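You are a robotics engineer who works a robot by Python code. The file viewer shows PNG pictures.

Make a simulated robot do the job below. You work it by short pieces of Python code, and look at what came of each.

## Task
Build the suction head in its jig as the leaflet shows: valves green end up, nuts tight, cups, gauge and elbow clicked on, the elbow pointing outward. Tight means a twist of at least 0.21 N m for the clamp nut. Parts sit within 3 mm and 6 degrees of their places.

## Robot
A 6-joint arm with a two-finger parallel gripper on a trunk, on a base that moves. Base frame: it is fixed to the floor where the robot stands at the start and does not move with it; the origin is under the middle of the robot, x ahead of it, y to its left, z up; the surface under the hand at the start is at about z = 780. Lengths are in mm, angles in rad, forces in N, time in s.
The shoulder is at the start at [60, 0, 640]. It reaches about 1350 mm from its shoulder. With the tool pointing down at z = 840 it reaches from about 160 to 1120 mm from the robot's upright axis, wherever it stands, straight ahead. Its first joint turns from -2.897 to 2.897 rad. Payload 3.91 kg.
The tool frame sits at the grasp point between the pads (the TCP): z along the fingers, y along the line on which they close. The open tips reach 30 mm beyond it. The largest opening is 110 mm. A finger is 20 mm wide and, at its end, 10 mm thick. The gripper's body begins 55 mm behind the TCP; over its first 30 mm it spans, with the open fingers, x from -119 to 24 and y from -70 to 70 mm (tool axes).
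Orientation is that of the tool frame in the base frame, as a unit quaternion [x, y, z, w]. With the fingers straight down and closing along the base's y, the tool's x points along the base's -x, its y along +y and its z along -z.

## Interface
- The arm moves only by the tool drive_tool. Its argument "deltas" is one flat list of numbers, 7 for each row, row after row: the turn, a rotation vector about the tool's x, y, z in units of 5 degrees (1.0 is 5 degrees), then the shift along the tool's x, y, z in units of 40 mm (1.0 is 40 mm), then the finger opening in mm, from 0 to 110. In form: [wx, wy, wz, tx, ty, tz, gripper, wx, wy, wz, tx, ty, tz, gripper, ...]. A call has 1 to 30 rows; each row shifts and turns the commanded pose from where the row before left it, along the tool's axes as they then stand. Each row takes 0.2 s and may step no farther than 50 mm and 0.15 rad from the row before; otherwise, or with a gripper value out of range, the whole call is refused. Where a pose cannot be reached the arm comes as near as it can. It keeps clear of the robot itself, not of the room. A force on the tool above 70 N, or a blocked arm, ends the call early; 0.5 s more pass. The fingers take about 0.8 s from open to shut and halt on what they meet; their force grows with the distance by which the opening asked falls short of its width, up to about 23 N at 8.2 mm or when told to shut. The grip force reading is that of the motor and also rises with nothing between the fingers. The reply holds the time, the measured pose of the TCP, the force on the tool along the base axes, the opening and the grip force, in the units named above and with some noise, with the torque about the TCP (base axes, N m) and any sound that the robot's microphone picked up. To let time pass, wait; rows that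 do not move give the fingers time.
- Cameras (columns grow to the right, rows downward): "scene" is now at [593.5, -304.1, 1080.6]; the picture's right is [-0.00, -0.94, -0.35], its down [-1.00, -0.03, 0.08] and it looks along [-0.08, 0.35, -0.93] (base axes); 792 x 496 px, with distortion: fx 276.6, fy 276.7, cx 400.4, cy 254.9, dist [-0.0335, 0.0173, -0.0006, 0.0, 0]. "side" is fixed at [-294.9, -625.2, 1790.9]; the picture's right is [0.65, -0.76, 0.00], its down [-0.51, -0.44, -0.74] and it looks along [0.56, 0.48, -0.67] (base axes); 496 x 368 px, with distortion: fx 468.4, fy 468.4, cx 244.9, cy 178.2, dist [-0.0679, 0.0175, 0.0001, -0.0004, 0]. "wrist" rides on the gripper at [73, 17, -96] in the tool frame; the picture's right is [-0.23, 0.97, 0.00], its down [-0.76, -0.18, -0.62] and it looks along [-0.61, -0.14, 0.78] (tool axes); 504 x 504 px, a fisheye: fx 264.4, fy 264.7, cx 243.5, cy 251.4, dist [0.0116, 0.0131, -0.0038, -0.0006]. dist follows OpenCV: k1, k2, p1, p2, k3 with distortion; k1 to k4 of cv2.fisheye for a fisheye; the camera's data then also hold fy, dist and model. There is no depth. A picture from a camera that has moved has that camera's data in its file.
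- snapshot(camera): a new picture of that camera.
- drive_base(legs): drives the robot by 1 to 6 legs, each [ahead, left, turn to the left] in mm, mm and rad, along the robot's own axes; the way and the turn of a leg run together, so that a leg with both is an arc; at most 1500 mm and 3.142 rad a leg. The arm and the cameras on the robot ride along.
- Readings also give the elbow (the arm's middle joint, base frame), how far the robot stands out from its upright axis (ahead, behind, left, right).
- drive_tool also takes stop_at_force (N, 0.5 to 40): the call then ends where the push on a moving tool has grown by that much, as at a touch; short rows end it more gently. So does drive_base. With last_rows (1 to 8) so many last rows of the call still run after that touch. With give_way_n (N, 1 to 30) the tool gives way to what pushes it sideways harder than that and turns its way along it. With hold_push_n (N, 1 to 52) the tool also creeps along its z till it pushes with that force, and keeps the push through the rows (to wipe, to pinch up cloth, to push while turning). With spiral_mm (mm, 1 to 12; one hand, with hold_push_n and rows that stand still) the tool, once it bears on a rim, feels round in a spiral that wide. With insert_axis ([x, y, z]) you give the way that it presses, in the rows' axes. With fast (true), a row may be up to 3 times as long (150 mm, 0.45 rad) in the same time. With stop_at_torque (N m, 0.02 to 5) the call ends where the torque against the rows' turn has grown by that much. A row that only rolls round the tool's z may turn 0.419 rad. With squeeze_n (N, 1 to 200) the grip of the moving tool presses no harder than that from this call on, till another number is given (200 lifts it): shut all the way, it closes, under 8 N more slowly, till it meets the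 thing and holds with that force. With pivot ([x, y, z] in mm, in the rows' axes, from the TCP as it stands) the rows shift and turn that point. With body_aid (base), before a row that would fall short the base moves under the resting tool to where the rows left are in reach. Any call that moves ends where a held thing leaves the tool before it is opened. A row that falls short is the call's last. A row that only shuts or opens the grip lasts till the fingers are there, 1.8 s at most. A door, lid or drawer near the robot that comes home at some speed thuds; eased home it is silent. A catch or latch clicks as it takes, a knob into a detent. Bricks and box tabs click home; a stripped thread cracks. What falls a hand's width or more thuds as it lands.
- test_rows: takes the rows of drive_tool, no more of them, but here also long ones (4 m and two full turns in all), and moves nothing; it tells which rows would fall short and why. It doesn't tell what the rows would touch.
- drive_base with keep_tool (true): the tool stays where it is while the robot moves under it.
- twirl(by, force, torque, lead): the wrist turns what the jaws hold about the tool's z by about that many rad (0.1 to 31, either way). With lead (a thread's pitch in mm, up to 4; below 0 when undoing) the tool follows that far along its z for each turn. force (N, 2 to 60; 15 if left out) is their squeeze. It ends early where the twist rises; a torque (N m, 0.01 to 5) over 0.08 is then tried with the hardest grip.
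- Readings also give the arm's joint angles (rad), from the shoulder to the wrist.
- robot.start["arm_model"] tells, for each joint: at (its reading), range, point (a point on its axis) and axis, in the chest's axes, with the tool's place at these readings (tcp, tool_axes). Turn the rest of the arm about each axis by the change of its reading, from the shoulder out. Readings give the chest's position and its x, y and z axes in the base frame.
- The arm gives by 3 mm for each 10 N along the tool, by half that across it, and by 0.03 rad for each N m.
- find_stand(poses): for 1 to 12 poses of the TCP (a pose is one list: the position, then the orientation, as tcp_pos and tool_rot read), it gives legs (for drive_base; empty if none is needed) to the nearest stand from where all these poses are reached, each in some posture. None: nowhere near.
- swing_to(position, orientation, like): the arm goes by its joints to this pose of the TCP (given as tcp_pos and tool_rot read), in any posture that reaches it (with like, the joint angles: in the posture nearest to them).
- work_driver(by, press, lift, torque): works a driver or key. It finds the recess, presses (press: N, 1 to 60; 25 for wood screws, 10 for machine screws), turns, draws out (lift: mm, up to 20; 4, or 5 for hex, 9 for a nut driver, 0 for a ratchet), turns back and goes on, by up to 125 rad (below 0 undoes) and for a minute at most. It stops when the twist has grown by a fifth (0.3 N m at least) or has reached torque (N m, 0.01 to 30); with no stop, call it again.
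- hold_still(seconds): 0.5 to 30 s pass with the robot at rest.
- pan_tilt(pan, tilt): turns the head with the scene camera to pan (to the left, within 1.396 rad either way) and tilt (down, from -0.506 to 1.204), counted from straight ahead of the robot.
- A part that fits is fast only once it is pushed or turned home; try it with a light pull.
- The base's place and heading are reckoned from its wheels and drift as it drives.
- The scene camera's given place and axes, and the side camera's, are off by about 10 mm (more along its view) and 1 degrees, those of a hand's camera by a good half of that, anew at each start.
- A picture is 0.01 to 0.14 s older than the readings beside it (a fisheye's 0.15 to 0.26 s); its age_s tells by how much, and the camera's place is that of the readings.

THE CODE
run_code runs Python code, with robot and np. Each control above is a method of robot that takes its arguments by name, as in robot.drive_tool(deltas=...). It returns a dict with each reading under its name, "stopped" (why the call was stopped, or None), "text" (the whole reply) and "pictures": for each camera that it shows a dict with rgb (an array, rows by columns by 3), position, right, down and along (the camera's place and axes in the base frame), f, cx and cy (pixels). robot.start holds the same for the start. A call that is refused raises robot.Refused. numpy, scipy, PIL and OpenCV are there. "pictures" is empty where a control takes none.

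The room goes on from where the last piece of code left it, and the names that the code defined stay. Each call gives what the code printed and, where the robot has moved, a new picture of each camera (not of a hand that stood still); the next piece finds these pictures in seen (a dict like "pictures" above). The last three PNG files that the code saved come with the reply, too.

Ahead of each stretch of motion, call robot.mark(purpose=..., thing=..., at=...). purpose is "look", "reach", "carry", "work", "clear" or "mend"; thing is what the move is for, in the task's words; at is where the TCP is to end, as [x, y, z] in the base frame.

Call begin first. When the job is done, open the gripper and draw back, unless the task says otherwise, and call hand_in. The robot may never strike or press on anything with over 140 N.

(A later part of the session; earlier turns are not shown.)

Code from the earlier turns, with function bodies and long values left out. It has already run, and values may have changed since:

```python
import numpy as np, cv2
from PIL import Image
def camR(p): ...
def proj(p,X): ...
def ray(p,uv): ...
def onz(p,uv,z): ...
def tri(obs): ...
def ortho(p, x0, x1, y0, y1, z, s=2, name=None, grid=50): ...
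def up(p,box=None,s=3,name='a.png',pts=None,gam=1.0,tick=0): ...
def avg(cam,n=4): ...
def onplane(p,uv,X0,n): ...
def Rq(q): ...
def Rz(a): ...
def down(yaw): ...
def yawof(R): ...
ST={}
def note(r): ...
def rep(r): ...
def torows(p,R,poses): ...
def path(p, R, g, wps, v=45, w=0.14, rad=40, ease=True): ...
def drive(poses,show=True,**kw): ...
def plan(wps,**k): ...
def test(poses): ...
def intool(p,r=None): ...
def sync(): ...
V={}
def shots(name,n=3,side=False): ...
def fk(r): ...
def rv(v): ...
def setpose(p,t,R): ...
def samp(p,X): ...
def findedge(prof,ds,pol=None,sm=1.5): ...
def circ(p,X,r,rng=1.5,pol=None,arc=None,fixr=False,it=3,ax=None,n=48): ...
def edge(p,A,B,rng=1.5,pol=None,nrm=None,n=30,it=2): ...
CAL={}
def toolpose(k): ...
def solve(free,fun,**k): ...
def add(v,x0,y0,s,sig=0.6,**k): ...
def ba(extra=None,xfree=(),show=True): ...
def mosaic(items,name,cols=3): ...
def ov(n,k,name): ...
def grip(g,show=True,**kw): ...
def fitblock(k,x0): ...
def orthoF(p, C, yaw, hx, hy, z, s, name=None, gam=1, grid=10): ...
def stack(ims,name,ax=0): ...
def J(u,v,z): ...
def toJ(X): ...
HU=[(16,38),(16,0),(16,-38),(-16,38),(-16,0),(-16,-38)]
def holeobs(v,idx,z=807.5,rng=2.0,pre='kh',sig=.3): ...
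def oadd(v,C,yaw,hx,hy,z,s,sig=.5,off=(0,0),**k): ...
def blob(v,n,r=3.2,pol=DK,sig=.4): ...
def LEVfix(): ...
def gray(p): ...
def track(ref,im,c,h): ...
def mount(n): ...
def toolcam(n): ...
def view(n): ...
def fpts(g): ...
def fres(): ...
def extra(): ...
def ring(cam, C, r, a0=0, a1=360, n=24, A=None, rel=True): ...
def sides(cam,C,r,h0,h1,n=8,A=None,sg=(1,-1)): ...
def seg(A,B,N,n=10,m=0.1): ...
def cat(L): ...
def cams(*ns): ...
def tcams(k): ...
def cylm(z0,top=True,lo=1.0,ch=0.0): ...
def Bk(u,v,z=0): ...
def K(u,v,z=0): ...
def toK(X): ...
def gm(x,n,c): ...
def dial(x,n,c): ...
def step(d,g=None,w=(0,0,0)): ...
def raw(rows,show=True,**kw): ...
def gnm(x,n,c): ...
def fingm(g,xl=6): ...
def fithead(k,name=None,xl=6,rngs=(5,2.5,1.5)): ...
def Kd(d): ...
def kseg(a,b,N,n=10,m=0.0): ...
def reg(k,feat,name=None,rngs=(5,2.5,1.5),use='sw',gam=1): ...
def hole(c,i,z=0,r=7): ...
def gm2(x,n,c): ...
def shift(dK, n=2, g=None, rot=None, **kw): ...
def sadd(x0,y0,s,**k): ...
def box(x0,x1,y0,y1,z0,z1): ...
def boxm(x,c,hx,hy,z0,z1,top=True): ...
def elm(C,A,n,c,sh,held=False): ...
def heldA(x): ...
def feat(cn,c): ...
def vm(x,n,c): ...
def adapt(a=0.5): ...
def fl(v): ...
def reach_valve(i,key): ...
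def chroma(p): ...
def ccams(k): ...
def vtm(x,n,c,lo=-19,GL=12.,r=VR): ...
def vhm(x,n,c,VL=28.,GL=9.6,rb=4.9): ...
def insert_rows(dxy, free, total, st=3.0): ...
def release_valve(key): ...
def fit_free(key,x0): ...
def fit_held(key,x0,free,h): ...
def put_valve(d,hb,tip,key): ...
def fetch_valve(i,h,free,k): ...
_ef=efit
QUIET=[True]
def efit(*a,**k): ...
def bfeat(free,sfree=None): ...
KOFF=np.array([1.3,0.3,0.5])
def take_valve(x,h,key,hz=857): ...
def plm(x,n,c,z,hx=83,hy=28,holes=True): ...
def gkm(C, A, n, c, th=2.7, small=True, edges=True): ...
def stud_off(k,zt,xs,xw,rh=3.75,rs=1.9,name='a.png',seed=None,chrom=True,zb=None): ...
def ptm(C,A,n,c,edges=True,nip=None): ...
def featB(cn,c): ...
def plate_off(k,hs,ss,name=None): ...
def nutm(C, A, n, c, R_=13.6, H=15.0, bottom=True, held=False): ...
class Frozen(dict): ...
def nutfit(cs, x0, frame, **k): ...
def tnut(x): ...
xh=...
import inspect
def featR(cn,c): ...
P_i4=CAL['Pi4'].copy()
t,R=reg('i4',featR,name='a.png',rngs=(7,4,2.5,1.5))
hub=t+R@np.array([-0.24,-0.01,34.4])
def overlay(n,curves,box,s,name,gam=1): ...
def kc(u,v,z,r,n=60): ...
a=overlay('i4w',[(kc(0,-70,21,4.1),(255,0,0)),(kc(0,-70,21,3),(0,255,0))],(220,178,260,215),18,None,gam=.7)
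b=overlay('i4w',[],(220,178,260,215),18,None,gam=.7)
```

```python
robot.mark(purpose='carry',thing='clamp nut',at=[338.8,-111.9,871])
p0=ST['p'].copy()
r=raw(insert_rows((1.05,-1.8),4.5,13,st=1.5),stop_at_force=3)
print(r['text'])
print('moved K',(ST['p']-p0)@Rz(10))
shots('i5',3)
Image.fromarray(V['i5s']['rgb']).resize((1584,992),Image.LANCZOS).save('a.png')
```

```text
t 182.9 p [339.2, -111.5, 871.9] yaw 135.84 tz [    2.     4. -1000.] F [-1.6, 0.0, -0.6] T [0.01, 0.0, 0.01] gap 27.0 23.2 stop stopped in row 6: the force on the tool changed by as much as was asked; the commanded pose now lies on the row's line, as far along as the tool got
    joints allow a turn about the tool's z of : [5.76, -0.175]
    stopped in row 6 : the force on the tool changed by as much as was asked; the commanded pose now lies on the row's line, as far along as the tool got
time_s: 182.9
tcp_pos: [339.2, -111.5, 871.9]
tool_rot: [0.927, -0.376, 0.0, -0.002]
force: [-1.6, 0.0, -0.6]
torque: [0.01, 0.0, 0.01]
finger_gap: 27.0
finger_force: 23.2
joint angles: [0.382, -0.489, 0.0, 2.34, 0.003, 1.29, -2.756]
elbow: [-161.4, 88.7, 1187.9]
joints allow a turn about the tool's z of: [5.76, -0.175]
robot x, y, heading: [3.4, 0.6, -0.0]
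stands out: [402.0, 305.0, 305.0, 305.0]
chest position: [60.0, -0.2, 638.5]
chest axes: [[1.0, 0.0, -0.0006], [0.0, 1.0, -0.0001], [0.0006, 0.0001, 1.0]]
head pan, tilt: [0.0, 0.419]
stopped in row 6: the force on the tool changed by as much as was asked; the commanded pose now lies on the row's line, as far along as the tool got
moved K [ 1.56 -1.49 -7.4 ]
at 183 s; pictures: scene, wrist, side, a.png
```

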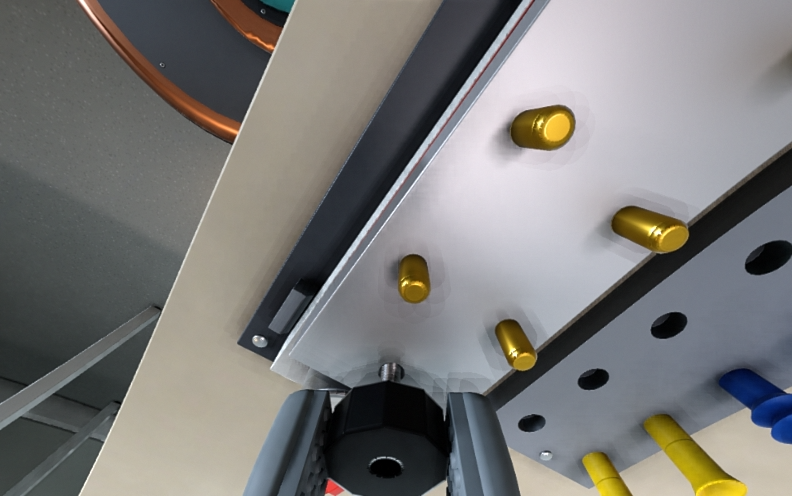

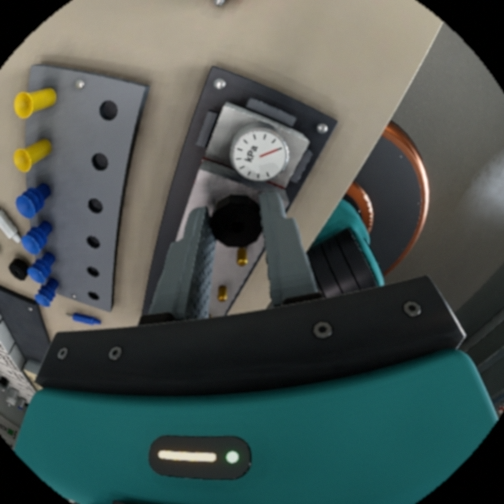

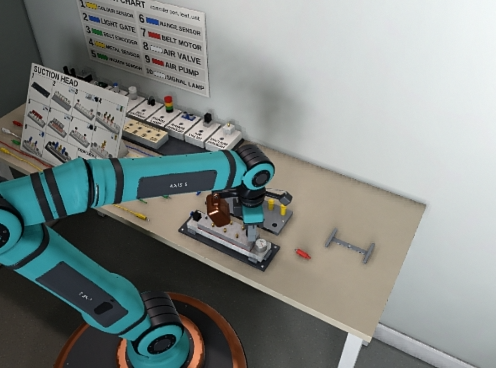

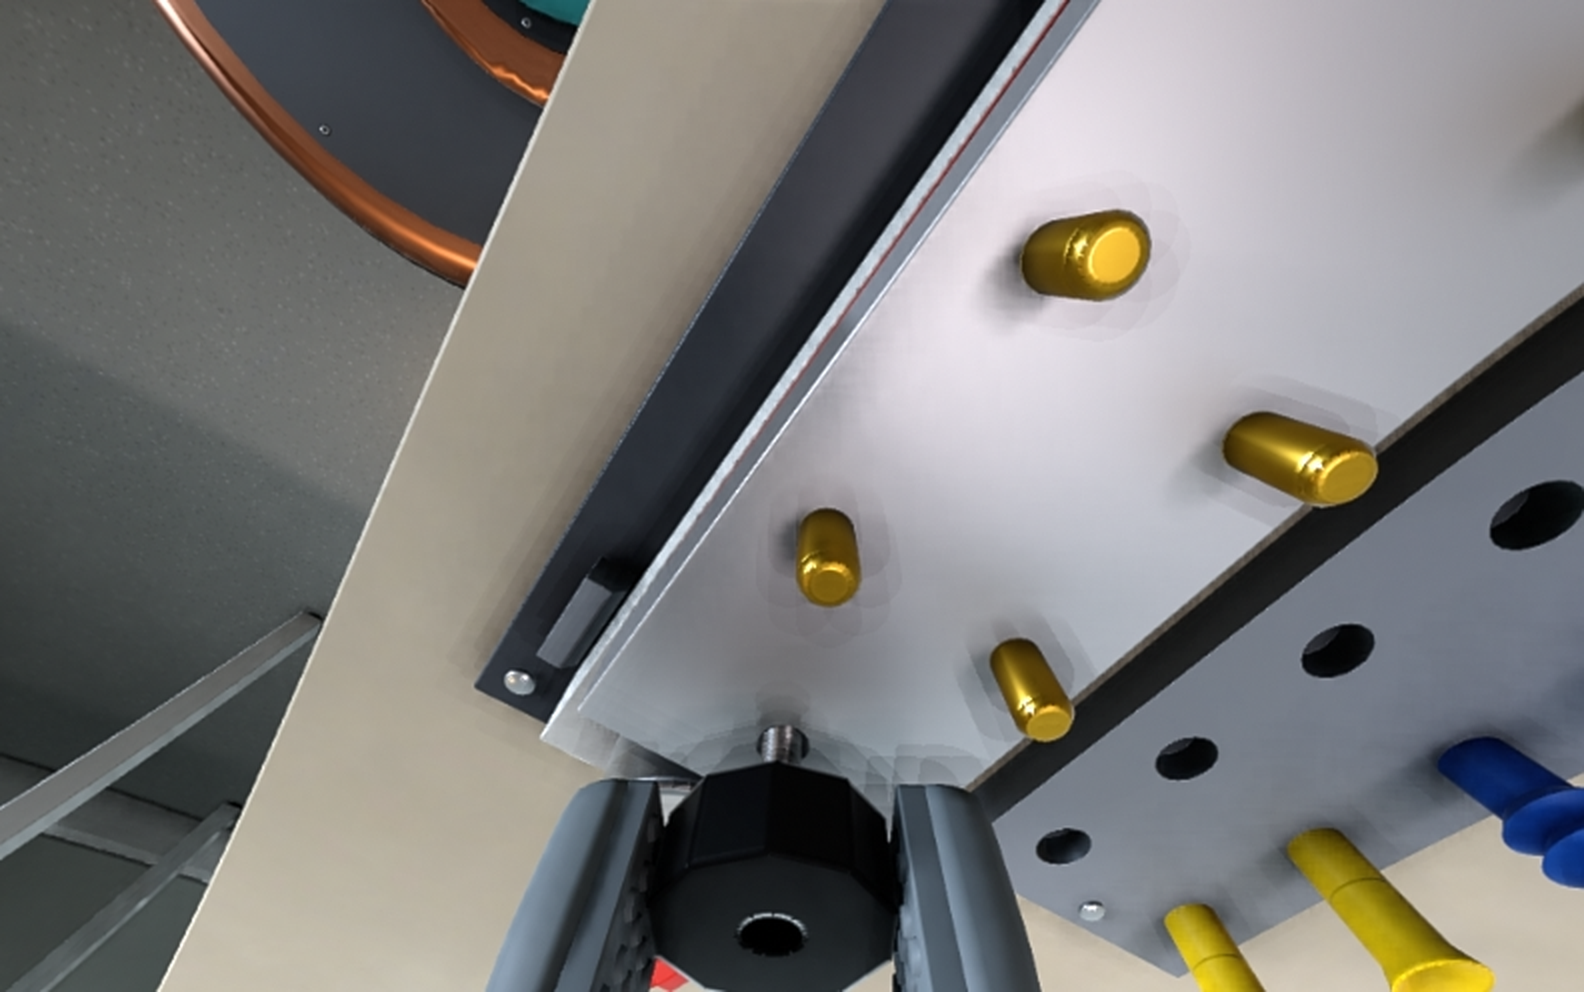

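```python
fithead('i5')
CAL['Ti5']=np.zeros(6)
t,R=reg('i5',featR,name='a.png',rngs=(7,4,2.5,1.5))
hub=t+R@np.array([-0.24,-0.01,34.4])
print('TCP K',toK(t),'hub K',toK(hub),'tilt',R[:,2]*1000, CAL['Ti5'],CAL['Pi5']*1000)
a=overlay('i5s',[(kc(0,-70,21,4.1),(255,0,0)),(kc(0,-70,21,3),(0,255,0))],(370,350,415,400),16,None)
b=overlay('i5s',[],(370,350,415,400),16,None)
Image.fromarray(np.hstack([a,b])).save('b.png')
d=np.abs(V['i5s']['rgb'].astype(int)-V['i4s']['rgb'].astype(int)).sum(2)
Image.fromarray(np.clip(d*3,0,255).astype(np.uint8)[370:496,230:540]).resize((1240,504)).save('c.png')
print(ST['cp'],ST['p'])
```

```text
fit [-1.29 -0.34  0.41  0.38  0.7  -2.74 -0.18  0.41] {'i5s': 0.23, 'i5w': 0.43}
TCP K [  0.28 -70.83  64.77] hub K [  0.25 -70.53  30.37] tilt [   2.27    3.49 -999.99] [-1.29 -0.34  0.41  0.    0.   -0.  ] [-1.93 -3.42]
[ 339.78 -112.19  866.12] [ 339.2 -111.5  871.9]
at 183 s; pictures: a.png, b.png, c.png
```

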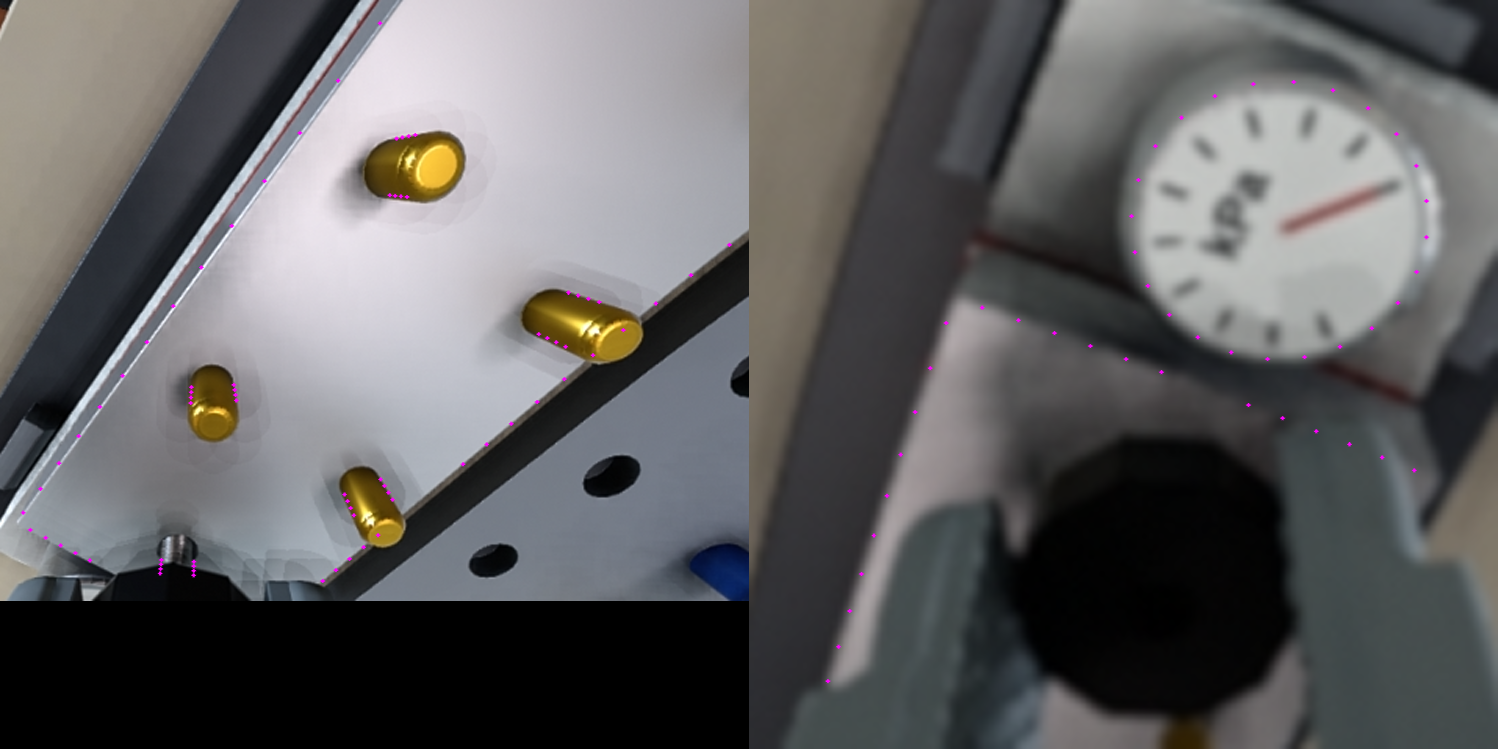

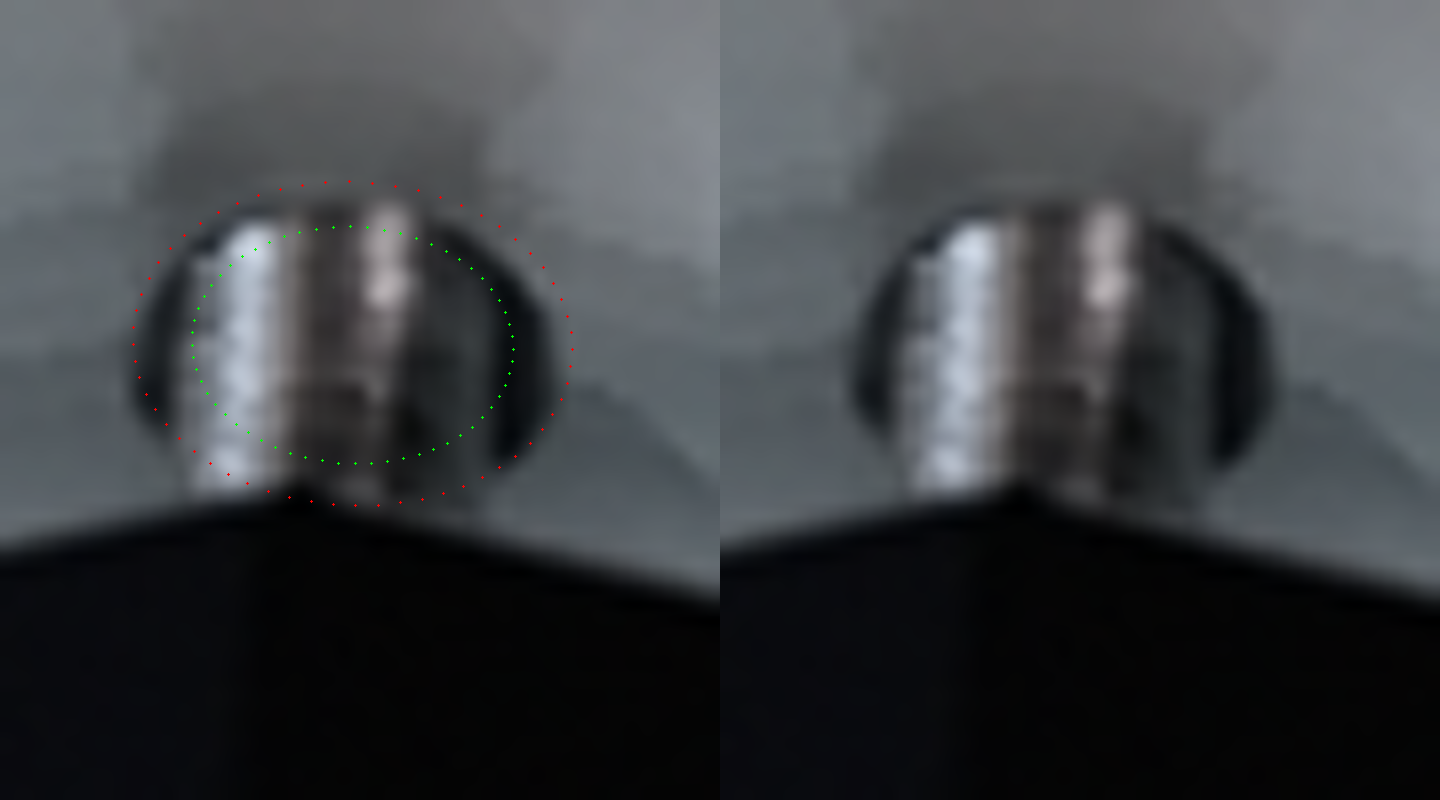

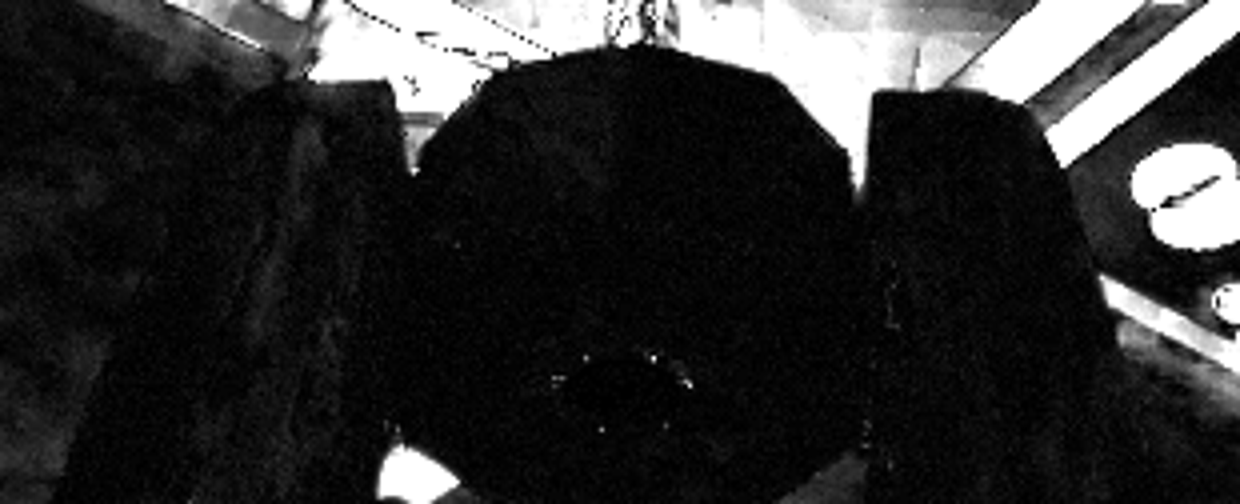

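```python
sync()
robot.mark(purpose='work',thing='clamp nut',at=[338.7,-111.3,869])
p0=ST['p'].copy()
rows=[step(ST['R'].T@Kd([-0.5,0.25,0]),0,(0,0,6))]+[step((0,0,0),0,(0,0,23))]*13
r=raw(rows,hold_push_n=4,stop_at_torque=0.15)
print(r['text'])
print('moved K',(ST['p']-p0)@Rz(10))
sync()
shots('i6',3)
Image.fromarray(V['i6s']['rgb']).resize((1584,992),Image.LANCZOS).save('a.png')
```

```text
t 187.6 p [339.2, -111.1, 865.9] yaw -169.45 tz [    2.     0. -1000.] F [0.6, 1.8, 5.2] T [-0.01, 0.0, 0.0] gap 27.0 23.2 stop None
    joints allow a turn about the tool's z of : [0.349, -5.585]
time_s: 187.6
tcp_pos: [339.2, -111.1, 865.9]
tool_rot: [0.996, 0.092, 0.001, 0.0]
force: [0.6, 1.8, 5.2]
torque: [-0.01, 0.0, 0.0]
finger_gap: 27.0
finger_force: 23.2
joint angles: [0.382, -0.489, 0.0, 2.351, 0.002, 1.278, 2.573]
elbow: [-161.5, 86.3, 1182.9]
joints allow a turn about the tool's z of: [0.349, -5.585]
robot x, y, heading: [3.4, 0.6, -0.0]
stands out: [441.0, 305.0, 305.0, 305.0]
chest position: [60.1, -0.2, 638.5]
chest axes: [[1.0, 0.0, -0.0006], [0.0, 1.0, -0.0003], [0.0006, 0.0003, 1.0]]
head pan, tilt: [0.0, 0.419]
moved K [ 0.07  0.39 -6.  ]
at 188 s; pictures: scene, wrist, side, a.png
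```

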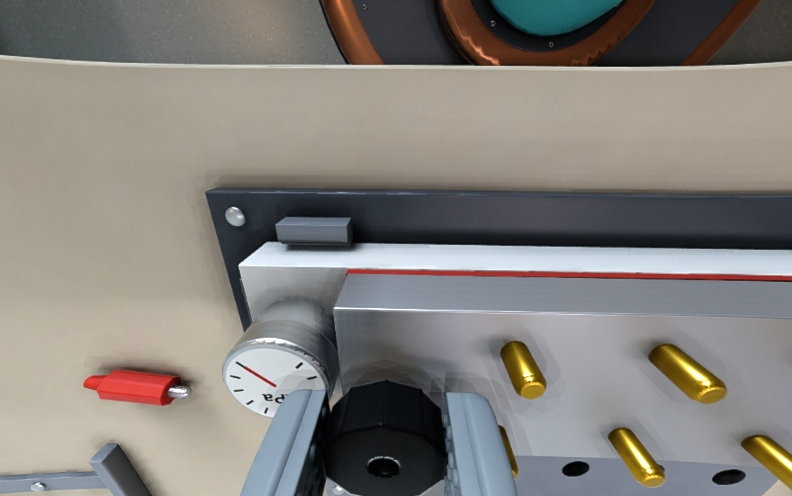

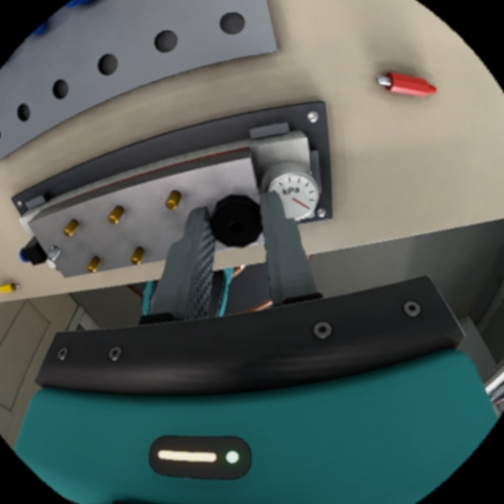

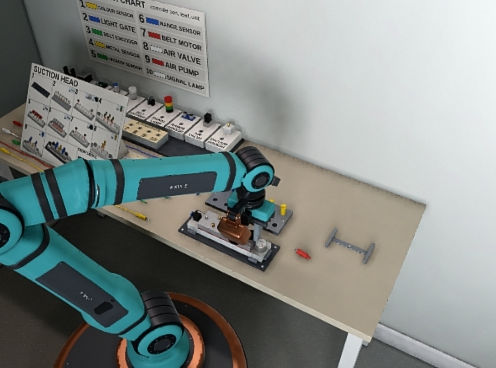

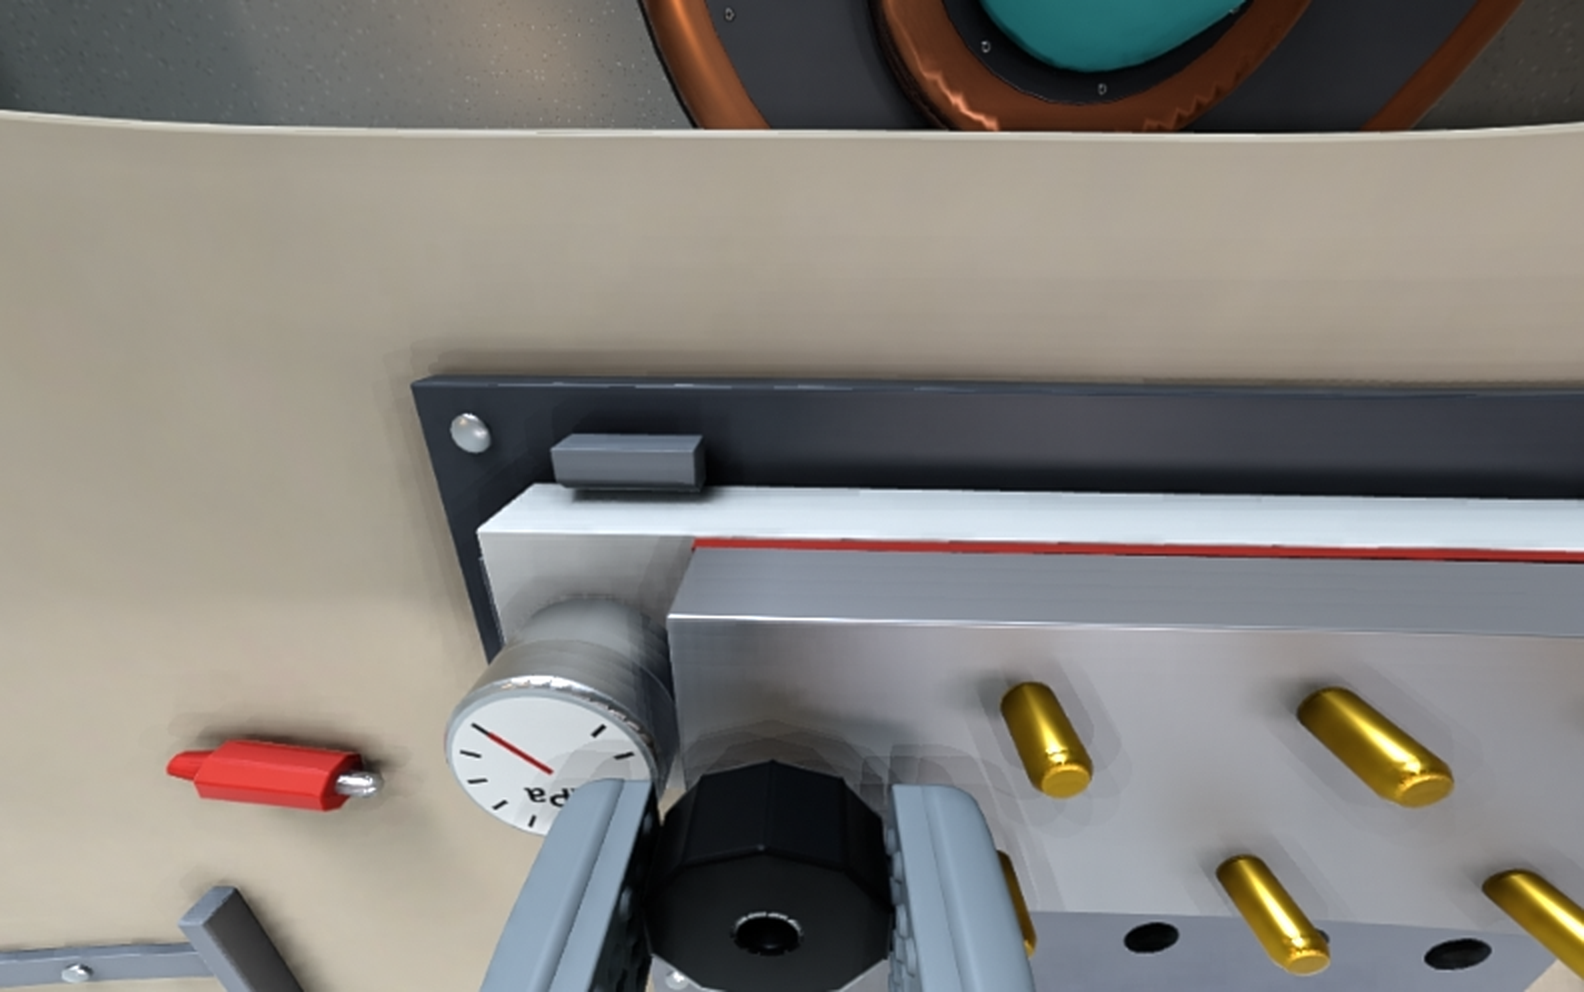

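```python
fithead('i6')
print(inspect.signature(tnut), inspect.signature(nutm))
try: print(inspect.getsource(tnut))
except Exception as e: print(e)
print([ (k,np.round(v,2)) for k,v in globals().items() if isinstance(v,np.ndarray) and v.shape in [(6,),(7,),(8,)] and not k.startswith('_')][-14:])
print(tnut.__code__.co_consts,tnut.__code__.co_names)
import dis; dis.dis(tnut)
```

```text
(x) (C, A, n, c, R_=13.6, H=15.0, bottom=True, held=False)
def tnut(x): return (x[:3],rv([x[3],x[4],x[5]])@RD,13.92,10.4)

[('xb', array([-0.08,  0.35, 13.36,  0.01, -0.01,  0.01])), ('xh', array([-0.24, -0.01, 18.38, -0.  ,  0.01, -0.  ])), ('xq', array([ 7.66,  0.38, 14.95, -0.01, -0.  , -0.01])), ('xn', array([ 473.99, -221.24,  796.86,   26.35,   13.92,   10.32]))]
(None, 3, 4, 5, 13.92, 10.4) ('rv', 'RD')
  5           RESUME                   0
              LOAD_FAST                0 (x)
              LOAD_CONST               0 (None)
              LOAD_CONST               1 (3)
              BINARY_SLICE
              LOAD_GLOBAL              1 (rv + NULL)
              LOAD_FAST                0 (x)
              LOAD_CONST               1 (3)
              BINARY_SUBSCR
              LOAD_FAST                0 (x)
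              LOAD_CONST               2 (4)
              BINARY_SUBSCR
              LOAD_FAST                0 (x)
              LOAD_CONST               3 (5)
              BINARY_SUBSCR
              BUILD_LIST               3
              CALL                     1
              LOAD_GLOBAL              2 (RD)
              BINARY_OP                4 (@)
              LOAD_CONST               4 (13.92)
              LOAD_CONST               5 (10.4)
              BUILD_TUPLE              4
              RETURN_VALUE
at 188 s; pictures: none, as the robot has not moved
```

```python
x6=nutfit(tcams('i6'),xh,tnut,held=True,name='a.png',gam=.5,rngs=(5,3,1.5),prior=[3,3,3,.05,.05,.05])
print(x6)
def featR2(cn,c):
    L=[]
    if cn=='s':
        L+=[kseg((-28,-80,21),(-28,20,21),(-1,0,0),14),kseg((-25,-83,21),(-5,-83,21),(0,-1,0),6),kseg((28,-25,21),(28,20,21),(1,0,0),10)]
        for u,v in [(16,0),(-16,0),(-16,-38)]:
            L+=[sides(c,K(u,v,0),3.25,23,28,4)]
    else:
        L+=[kseg((28,-80,21),(28,30,21),(1,0,0),10),kseg((-28,-30,21),(-28,30,21),(-1,0,0),8),kseg((12,-83,21),(25,-83,21),(0,-1,0),6)]
    return L
CAL['Ti6']=np.zeros(6)
t,R=reg('i6',featR2,name='b.png',rngs=(7,4,2.5,1.5))
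top=t+R@x6[:3]
print('TCP K',toK(t),'nut top K',toK(top))
```

```text
fit [-0.2   0.28 18.43 -0.   -0.    0.01] {'i6s': 0.22, 'i6w': 0.26}
[-0.2   0.28 18.43 -0.   -0.    0.01]
fit [-2.28  0.75  0.56 -0.1  -1.1  -2.47 -1.12  0.09] {'i6s': 0.2, 'i6w': 0.73}
TCP K [ -0.43 -69.19  58.91] nut top K [ -0.62 -69.48  40.48]
at 188 s; pictures: a.png, b.png
```

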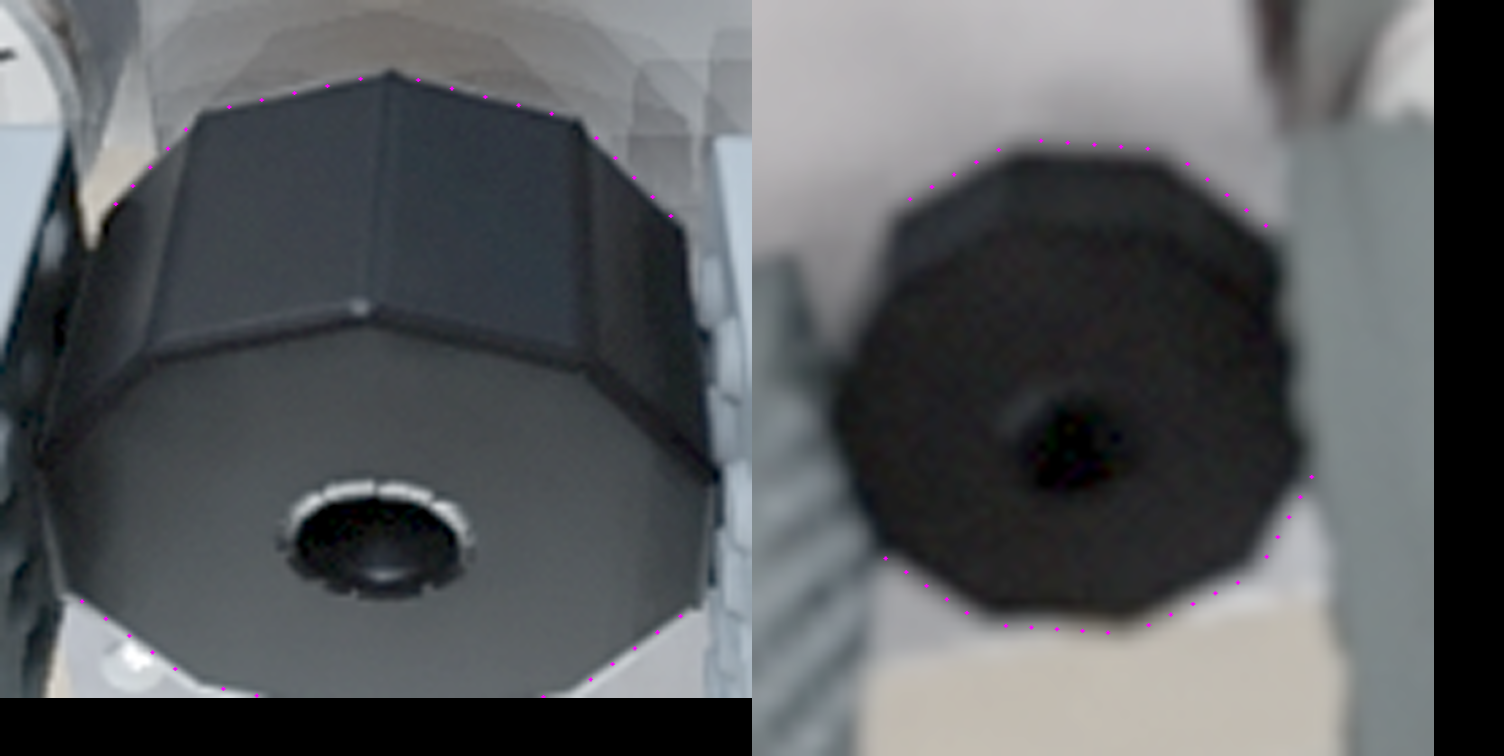

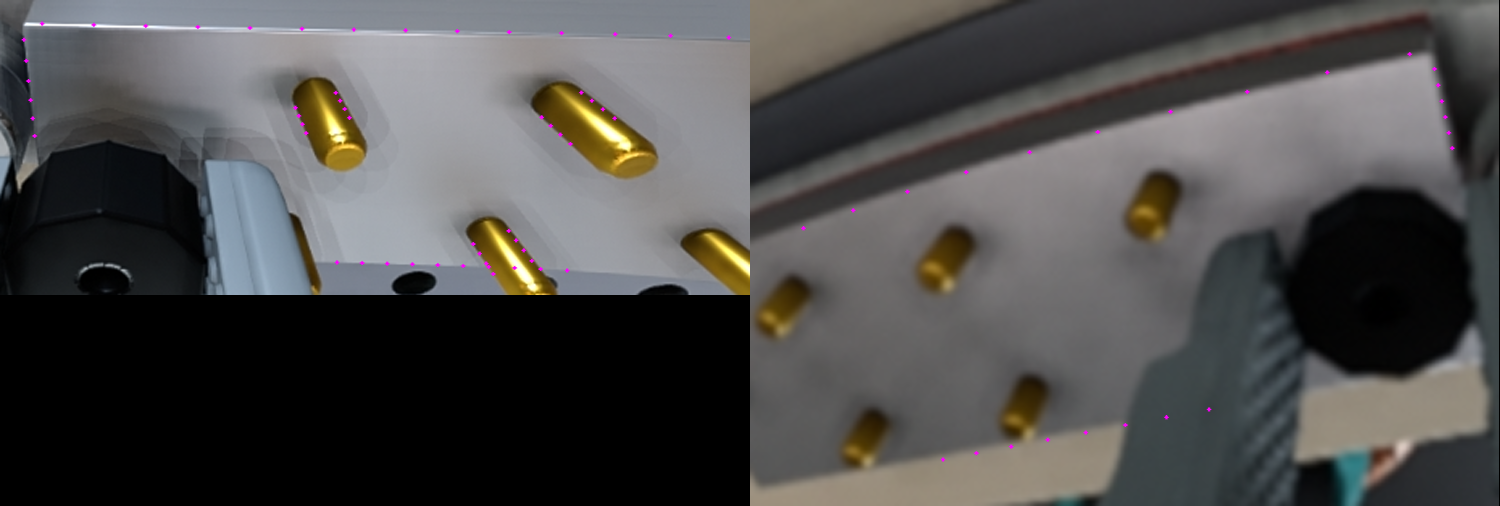

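```python
robot.mark(purpose='work',thing='clamp nut',at=[339.2,-111.1,863])
r=robot.twirl(by=25,force=15,torque=0.3,lead=1.25)
print(r['text'])
note(r); sync(); ST['g']=r['finger_gap']
shots('i7',3)
Image.fromarray(V['i7s']['rgb']).resize((1584,992),Image.LANCZOS).save('a.png')
```

```text
time_s: 251.6
tcp_pos: [338.7, -111.2, 864.3]
tool_rot: [0.996, 0.092, -0.002, 0.005]
force: [-0.7, 0.1, 0.2]
mean force: [0.18, 0.07, -0.25]
torque: [0.01, 0.03, -0.01]
finger_gap: 42.1
finger_force: 0.2
joint angles: [0.374, -0.49, 0.0, 2.356, -0.009, 1.274, 2.585]
elbow: [-159.1, 87.8, 1185.9]
robot x, y, heading: [3.4, 0.6, -0.0]
stands out: [440.0, 305.0, 305.0, 305.0]
chest position: [60.1, -0.2, 638.5]
chest axes: [[1.0, 0.0, -0.0007], [0.0, 1.0, -0.0001], [0.0007, 0.0001, 1.0]]
head pan, tilt: [0.0, 0.419]
fingers rolled: 18.85
strokes: 7
at 252 s; pictures: scene, wrist, side, a.png
```

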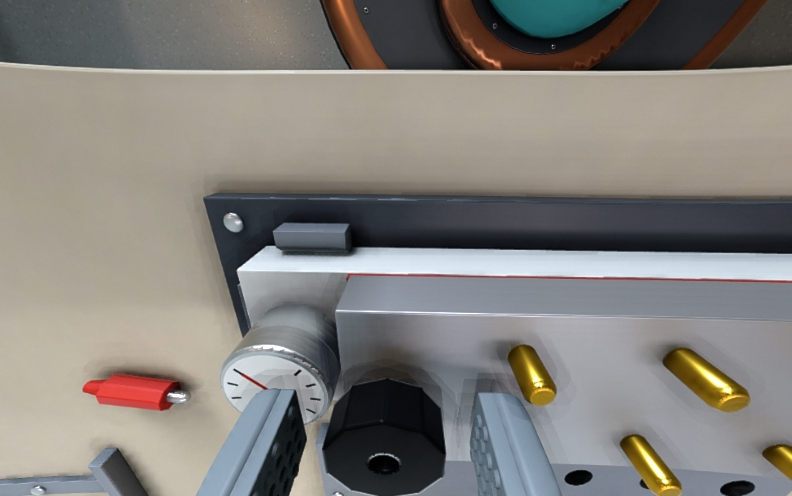

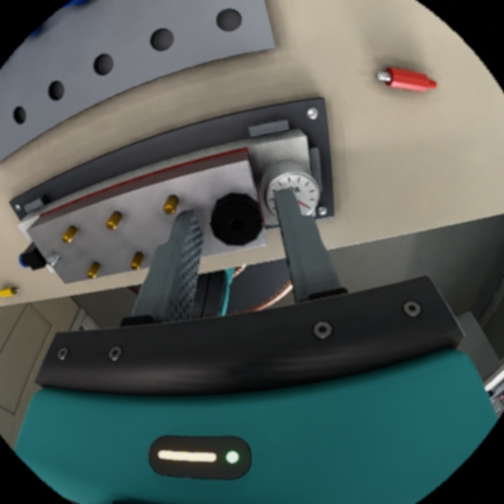

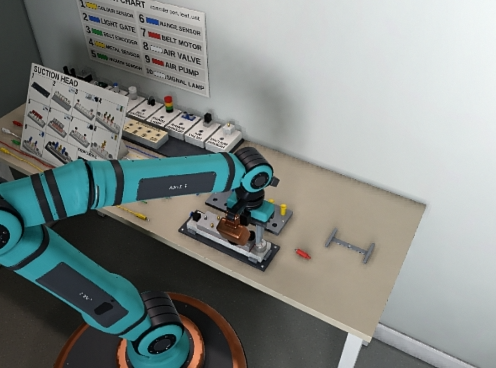

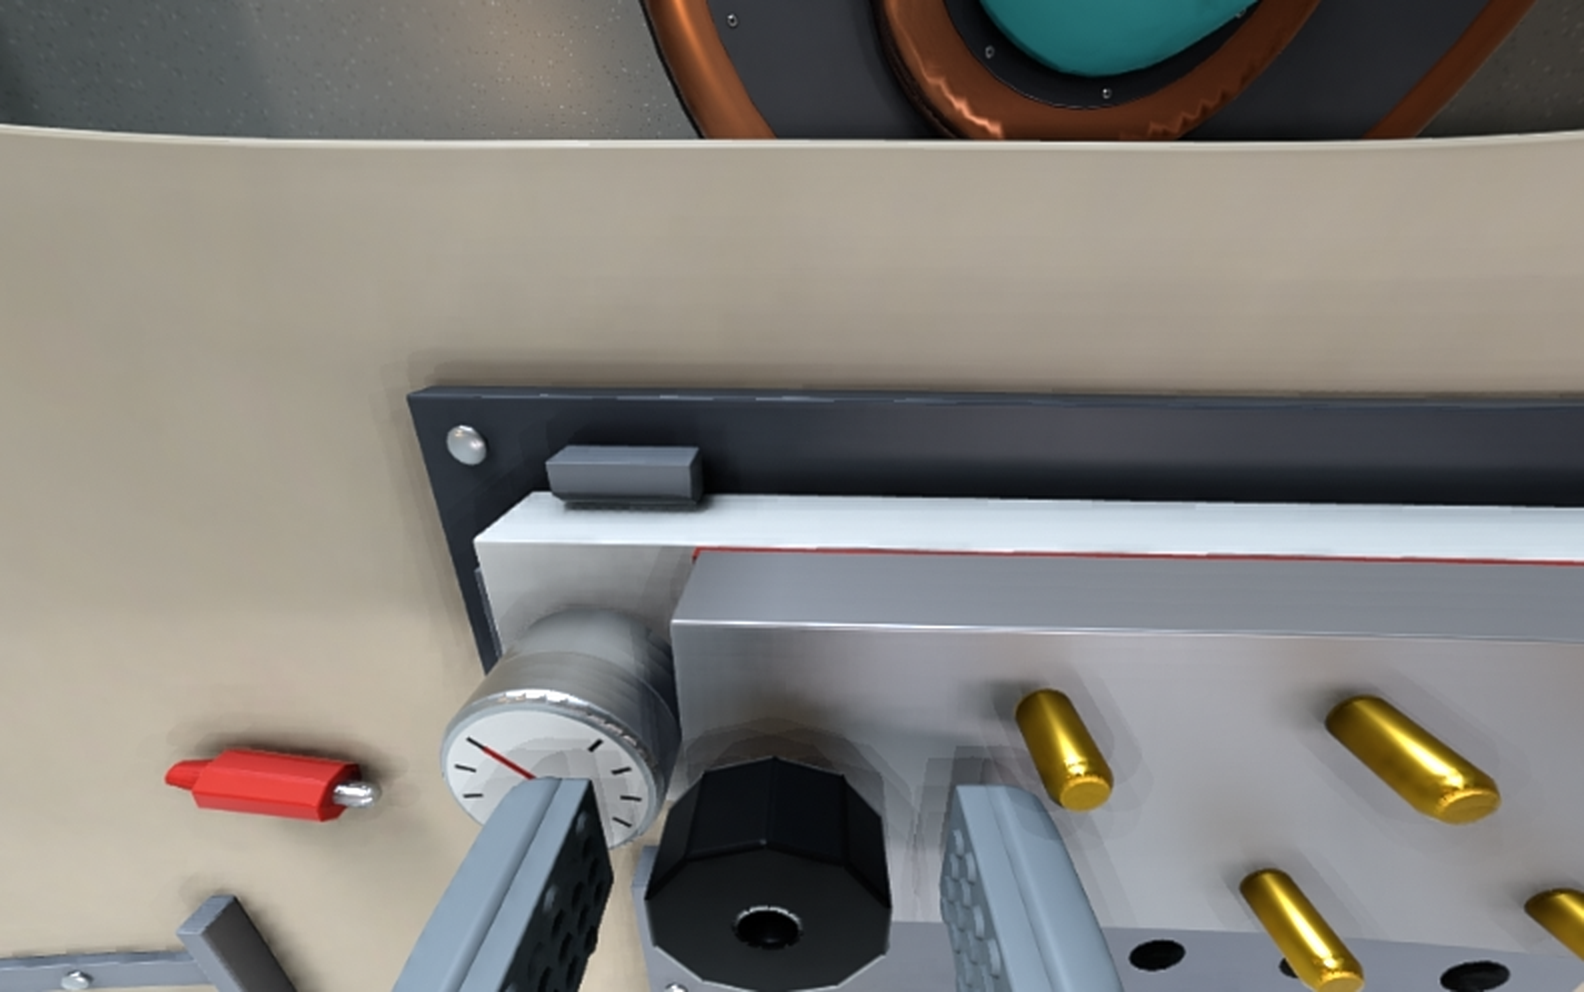

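```python
print({k:v for k,v in r.items() if k not in ('text','pictures')})
fithead('i7')
x7=nutfit(tcams('i7'),x6+[0,0,1,0,0,0],tnut,held=False,name='a.png',gam=.5,rngs=(5,3,1.5),prior=[3,3,3,.02,.02,.1])
print(x7)
CAL['Ti7']=np.zeros(6)
t,R=reg('i7',featR2,name='b.png',rngs=(7,4,2.5,1.5))
top=t+R@x7[:3]
print('TCP K',toK(t),'nut top K',toK(top))
```

```text
{'stopped': None, 'time_s': 251.6, 'tcp_pos': [338.7, -111.2, 864.3], 'tool_rot': [0.996, 0.092, -0.002, 0.005], 'force': [-0.7, 0.1, 0.2], 'mean force': [0.18, 0.07, -0.25], 'torque': [0.01, 0.03, -0.01], 'finger_gap': 42.1, 'finger_force': 0.2, 'joint angles': [0.374, -0.49, 0.0, 2.356, -0.009, 1.274, 2.585], 'elbow': [-159.1, 87.8, 1185.9], 'robot x, y, heading': [3.4, 0.6, -0.0], 'stands out': [440.0, 305.0, 305.0, 305.0], 'chest position': [60.1, -0.2, 638.5], 'chest axes': [[1.0, 0.0, -0.0007], [0.0, 1.0, -0.0001], [0.0007, 0.0001, 1.0]], 'head pan, tilt': [0.0, 0.419], 'fingers rolled': 18.85, 'strokes': 7}
fit [ 0.35  0.27 19.28  0.01  0.    0.02] {'i7s': 0.14, 'i7w': 0.22}
[ 0.35  0.27 19.28  0.01  0.    0.02]
fit [-0.6   0.18 -0.06  0.4   0.59  1.57 -0.5  -0.19] {'i7s': 0.31, 'i7w': 0.26}
TCP K [  0.61 -70.05  56.69] nut top K [  0.89 -70.5   37.42]
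at 252 s; pictures: a.png, b.png
```

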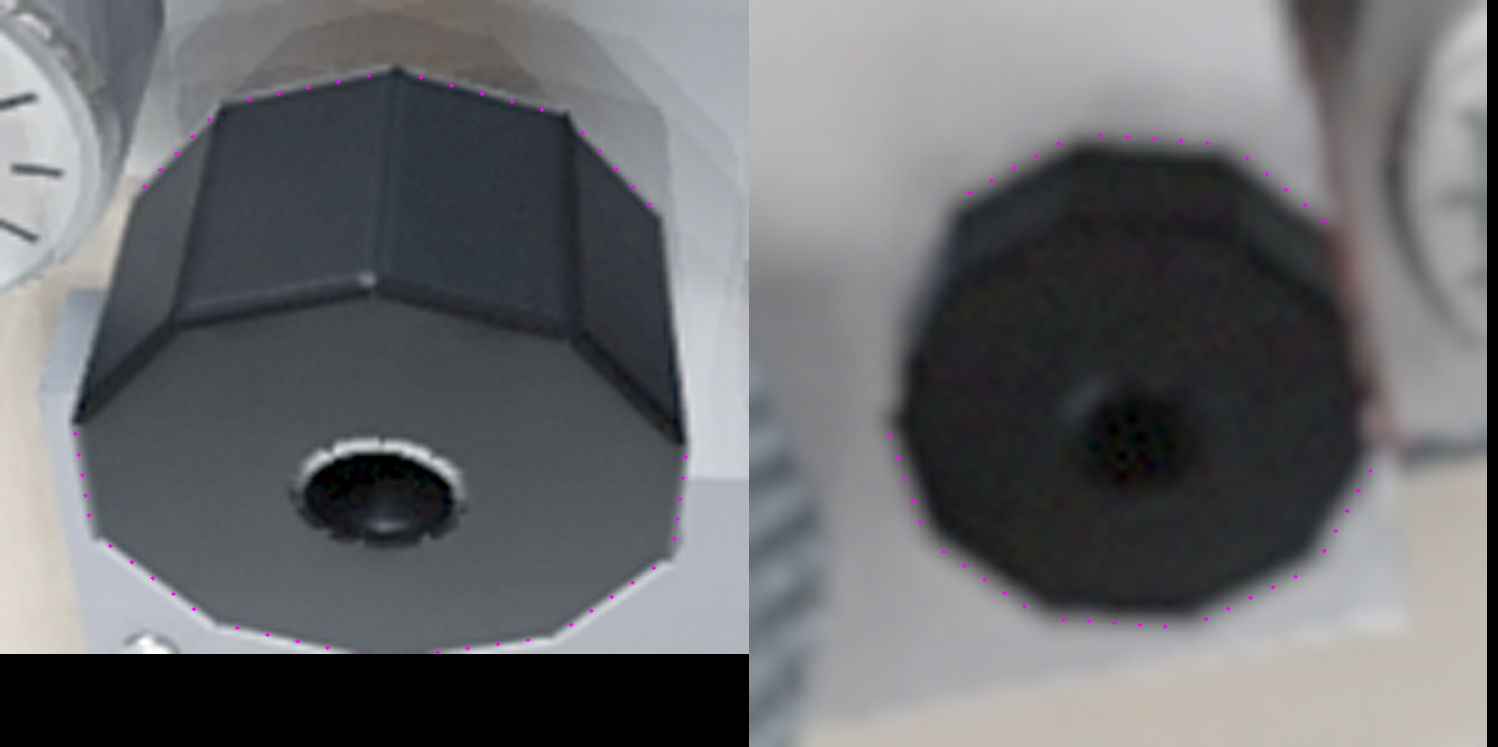

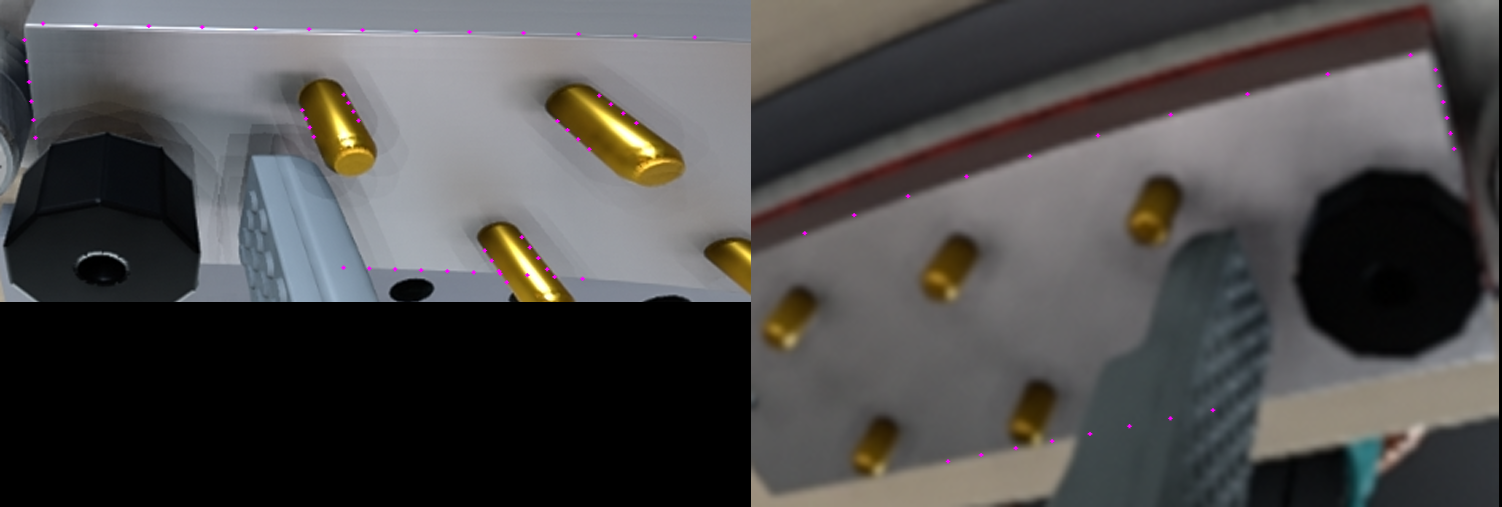

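```python
robot.mark(purpose='work',thing='clamp nut',at=[339,-111.2,865])
rows=[step((0.3,0.2,-1.0),33,(0,0,0))]+[step((0,0,0),33,(0,0,-4))]+[step((0,0,0),33,(0,0,-283/12))]*12+[step((0,0,0),0)]
r=raw(rows)
T0=np.array(r['torque']); 
rows=[step((0,0,0),0,(0,0,11))]*26
r=raw(rows,hold_push_n=3,stop_at_torque=0.12)
print(r['text']); sync()
```

```text
t 255.3 p [338.3, -110.9, 864.8] yaw 117.74 tz [   -1.    -9. -1000.] F [0.2, 1.3, 2.1] T [-0.02, 0.08, 0.04] gap 27.1 23.0 stop None
    joints allow a turn about the tool's z of : [5.411, -0.524]
t 258.6 p [338.5, -111.5, 864.4] yaw -13.90 tz [    2.    -4. -1000.] F [1.6, -1.1, -0.2] T [0.03, -0.05, -0.14] gap 27.1 22.9 stop stopped in row 13: the torque grew by the amount asked; the commanded pose is now the measured one
    joints allow a turn about the tool's z of : [3.142, -2.793]
    stopped in row 13 : the torque grew by the amount asked; the commanded pose is now the measured one
time_s: 258.6
tcp_pos: [338.5, -111.5, 864.4]
tool_rot: [0.121, 0.993, -0.002, 0.001]
force: [1.6, -1.1, -0.2]
torque: [0.03, -0.05, -0.14]
finger_gap: 27.1
finger_force: 22.9
joint angles: [0.38, -0.492, 0.0, 2.356, -0.002, 1.272, -0.136]
elbow: [-160.5, 89.0, 1183.1]
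joints allow a turn about the tool's z of: [3.142, -2.793]
robot x, y, heading: [3.4, 0.6, -0.0]
stands out: [455.0, 305.0, 305.0, 305.0]
chest position: [60.2, -0.3, 638.5]
chest axes: [[1.0, -0.0001, -0.0008], [0.0001, 1.0, 0.0], [0.0008, 0.0, 1.0]]
head pan, tilt: [0.0, 0.419]
stopped in row 13: the torque grew by the amount asked; the commanded pose is now the measured one
at 259 s; pictures: scene, wrist, side
```

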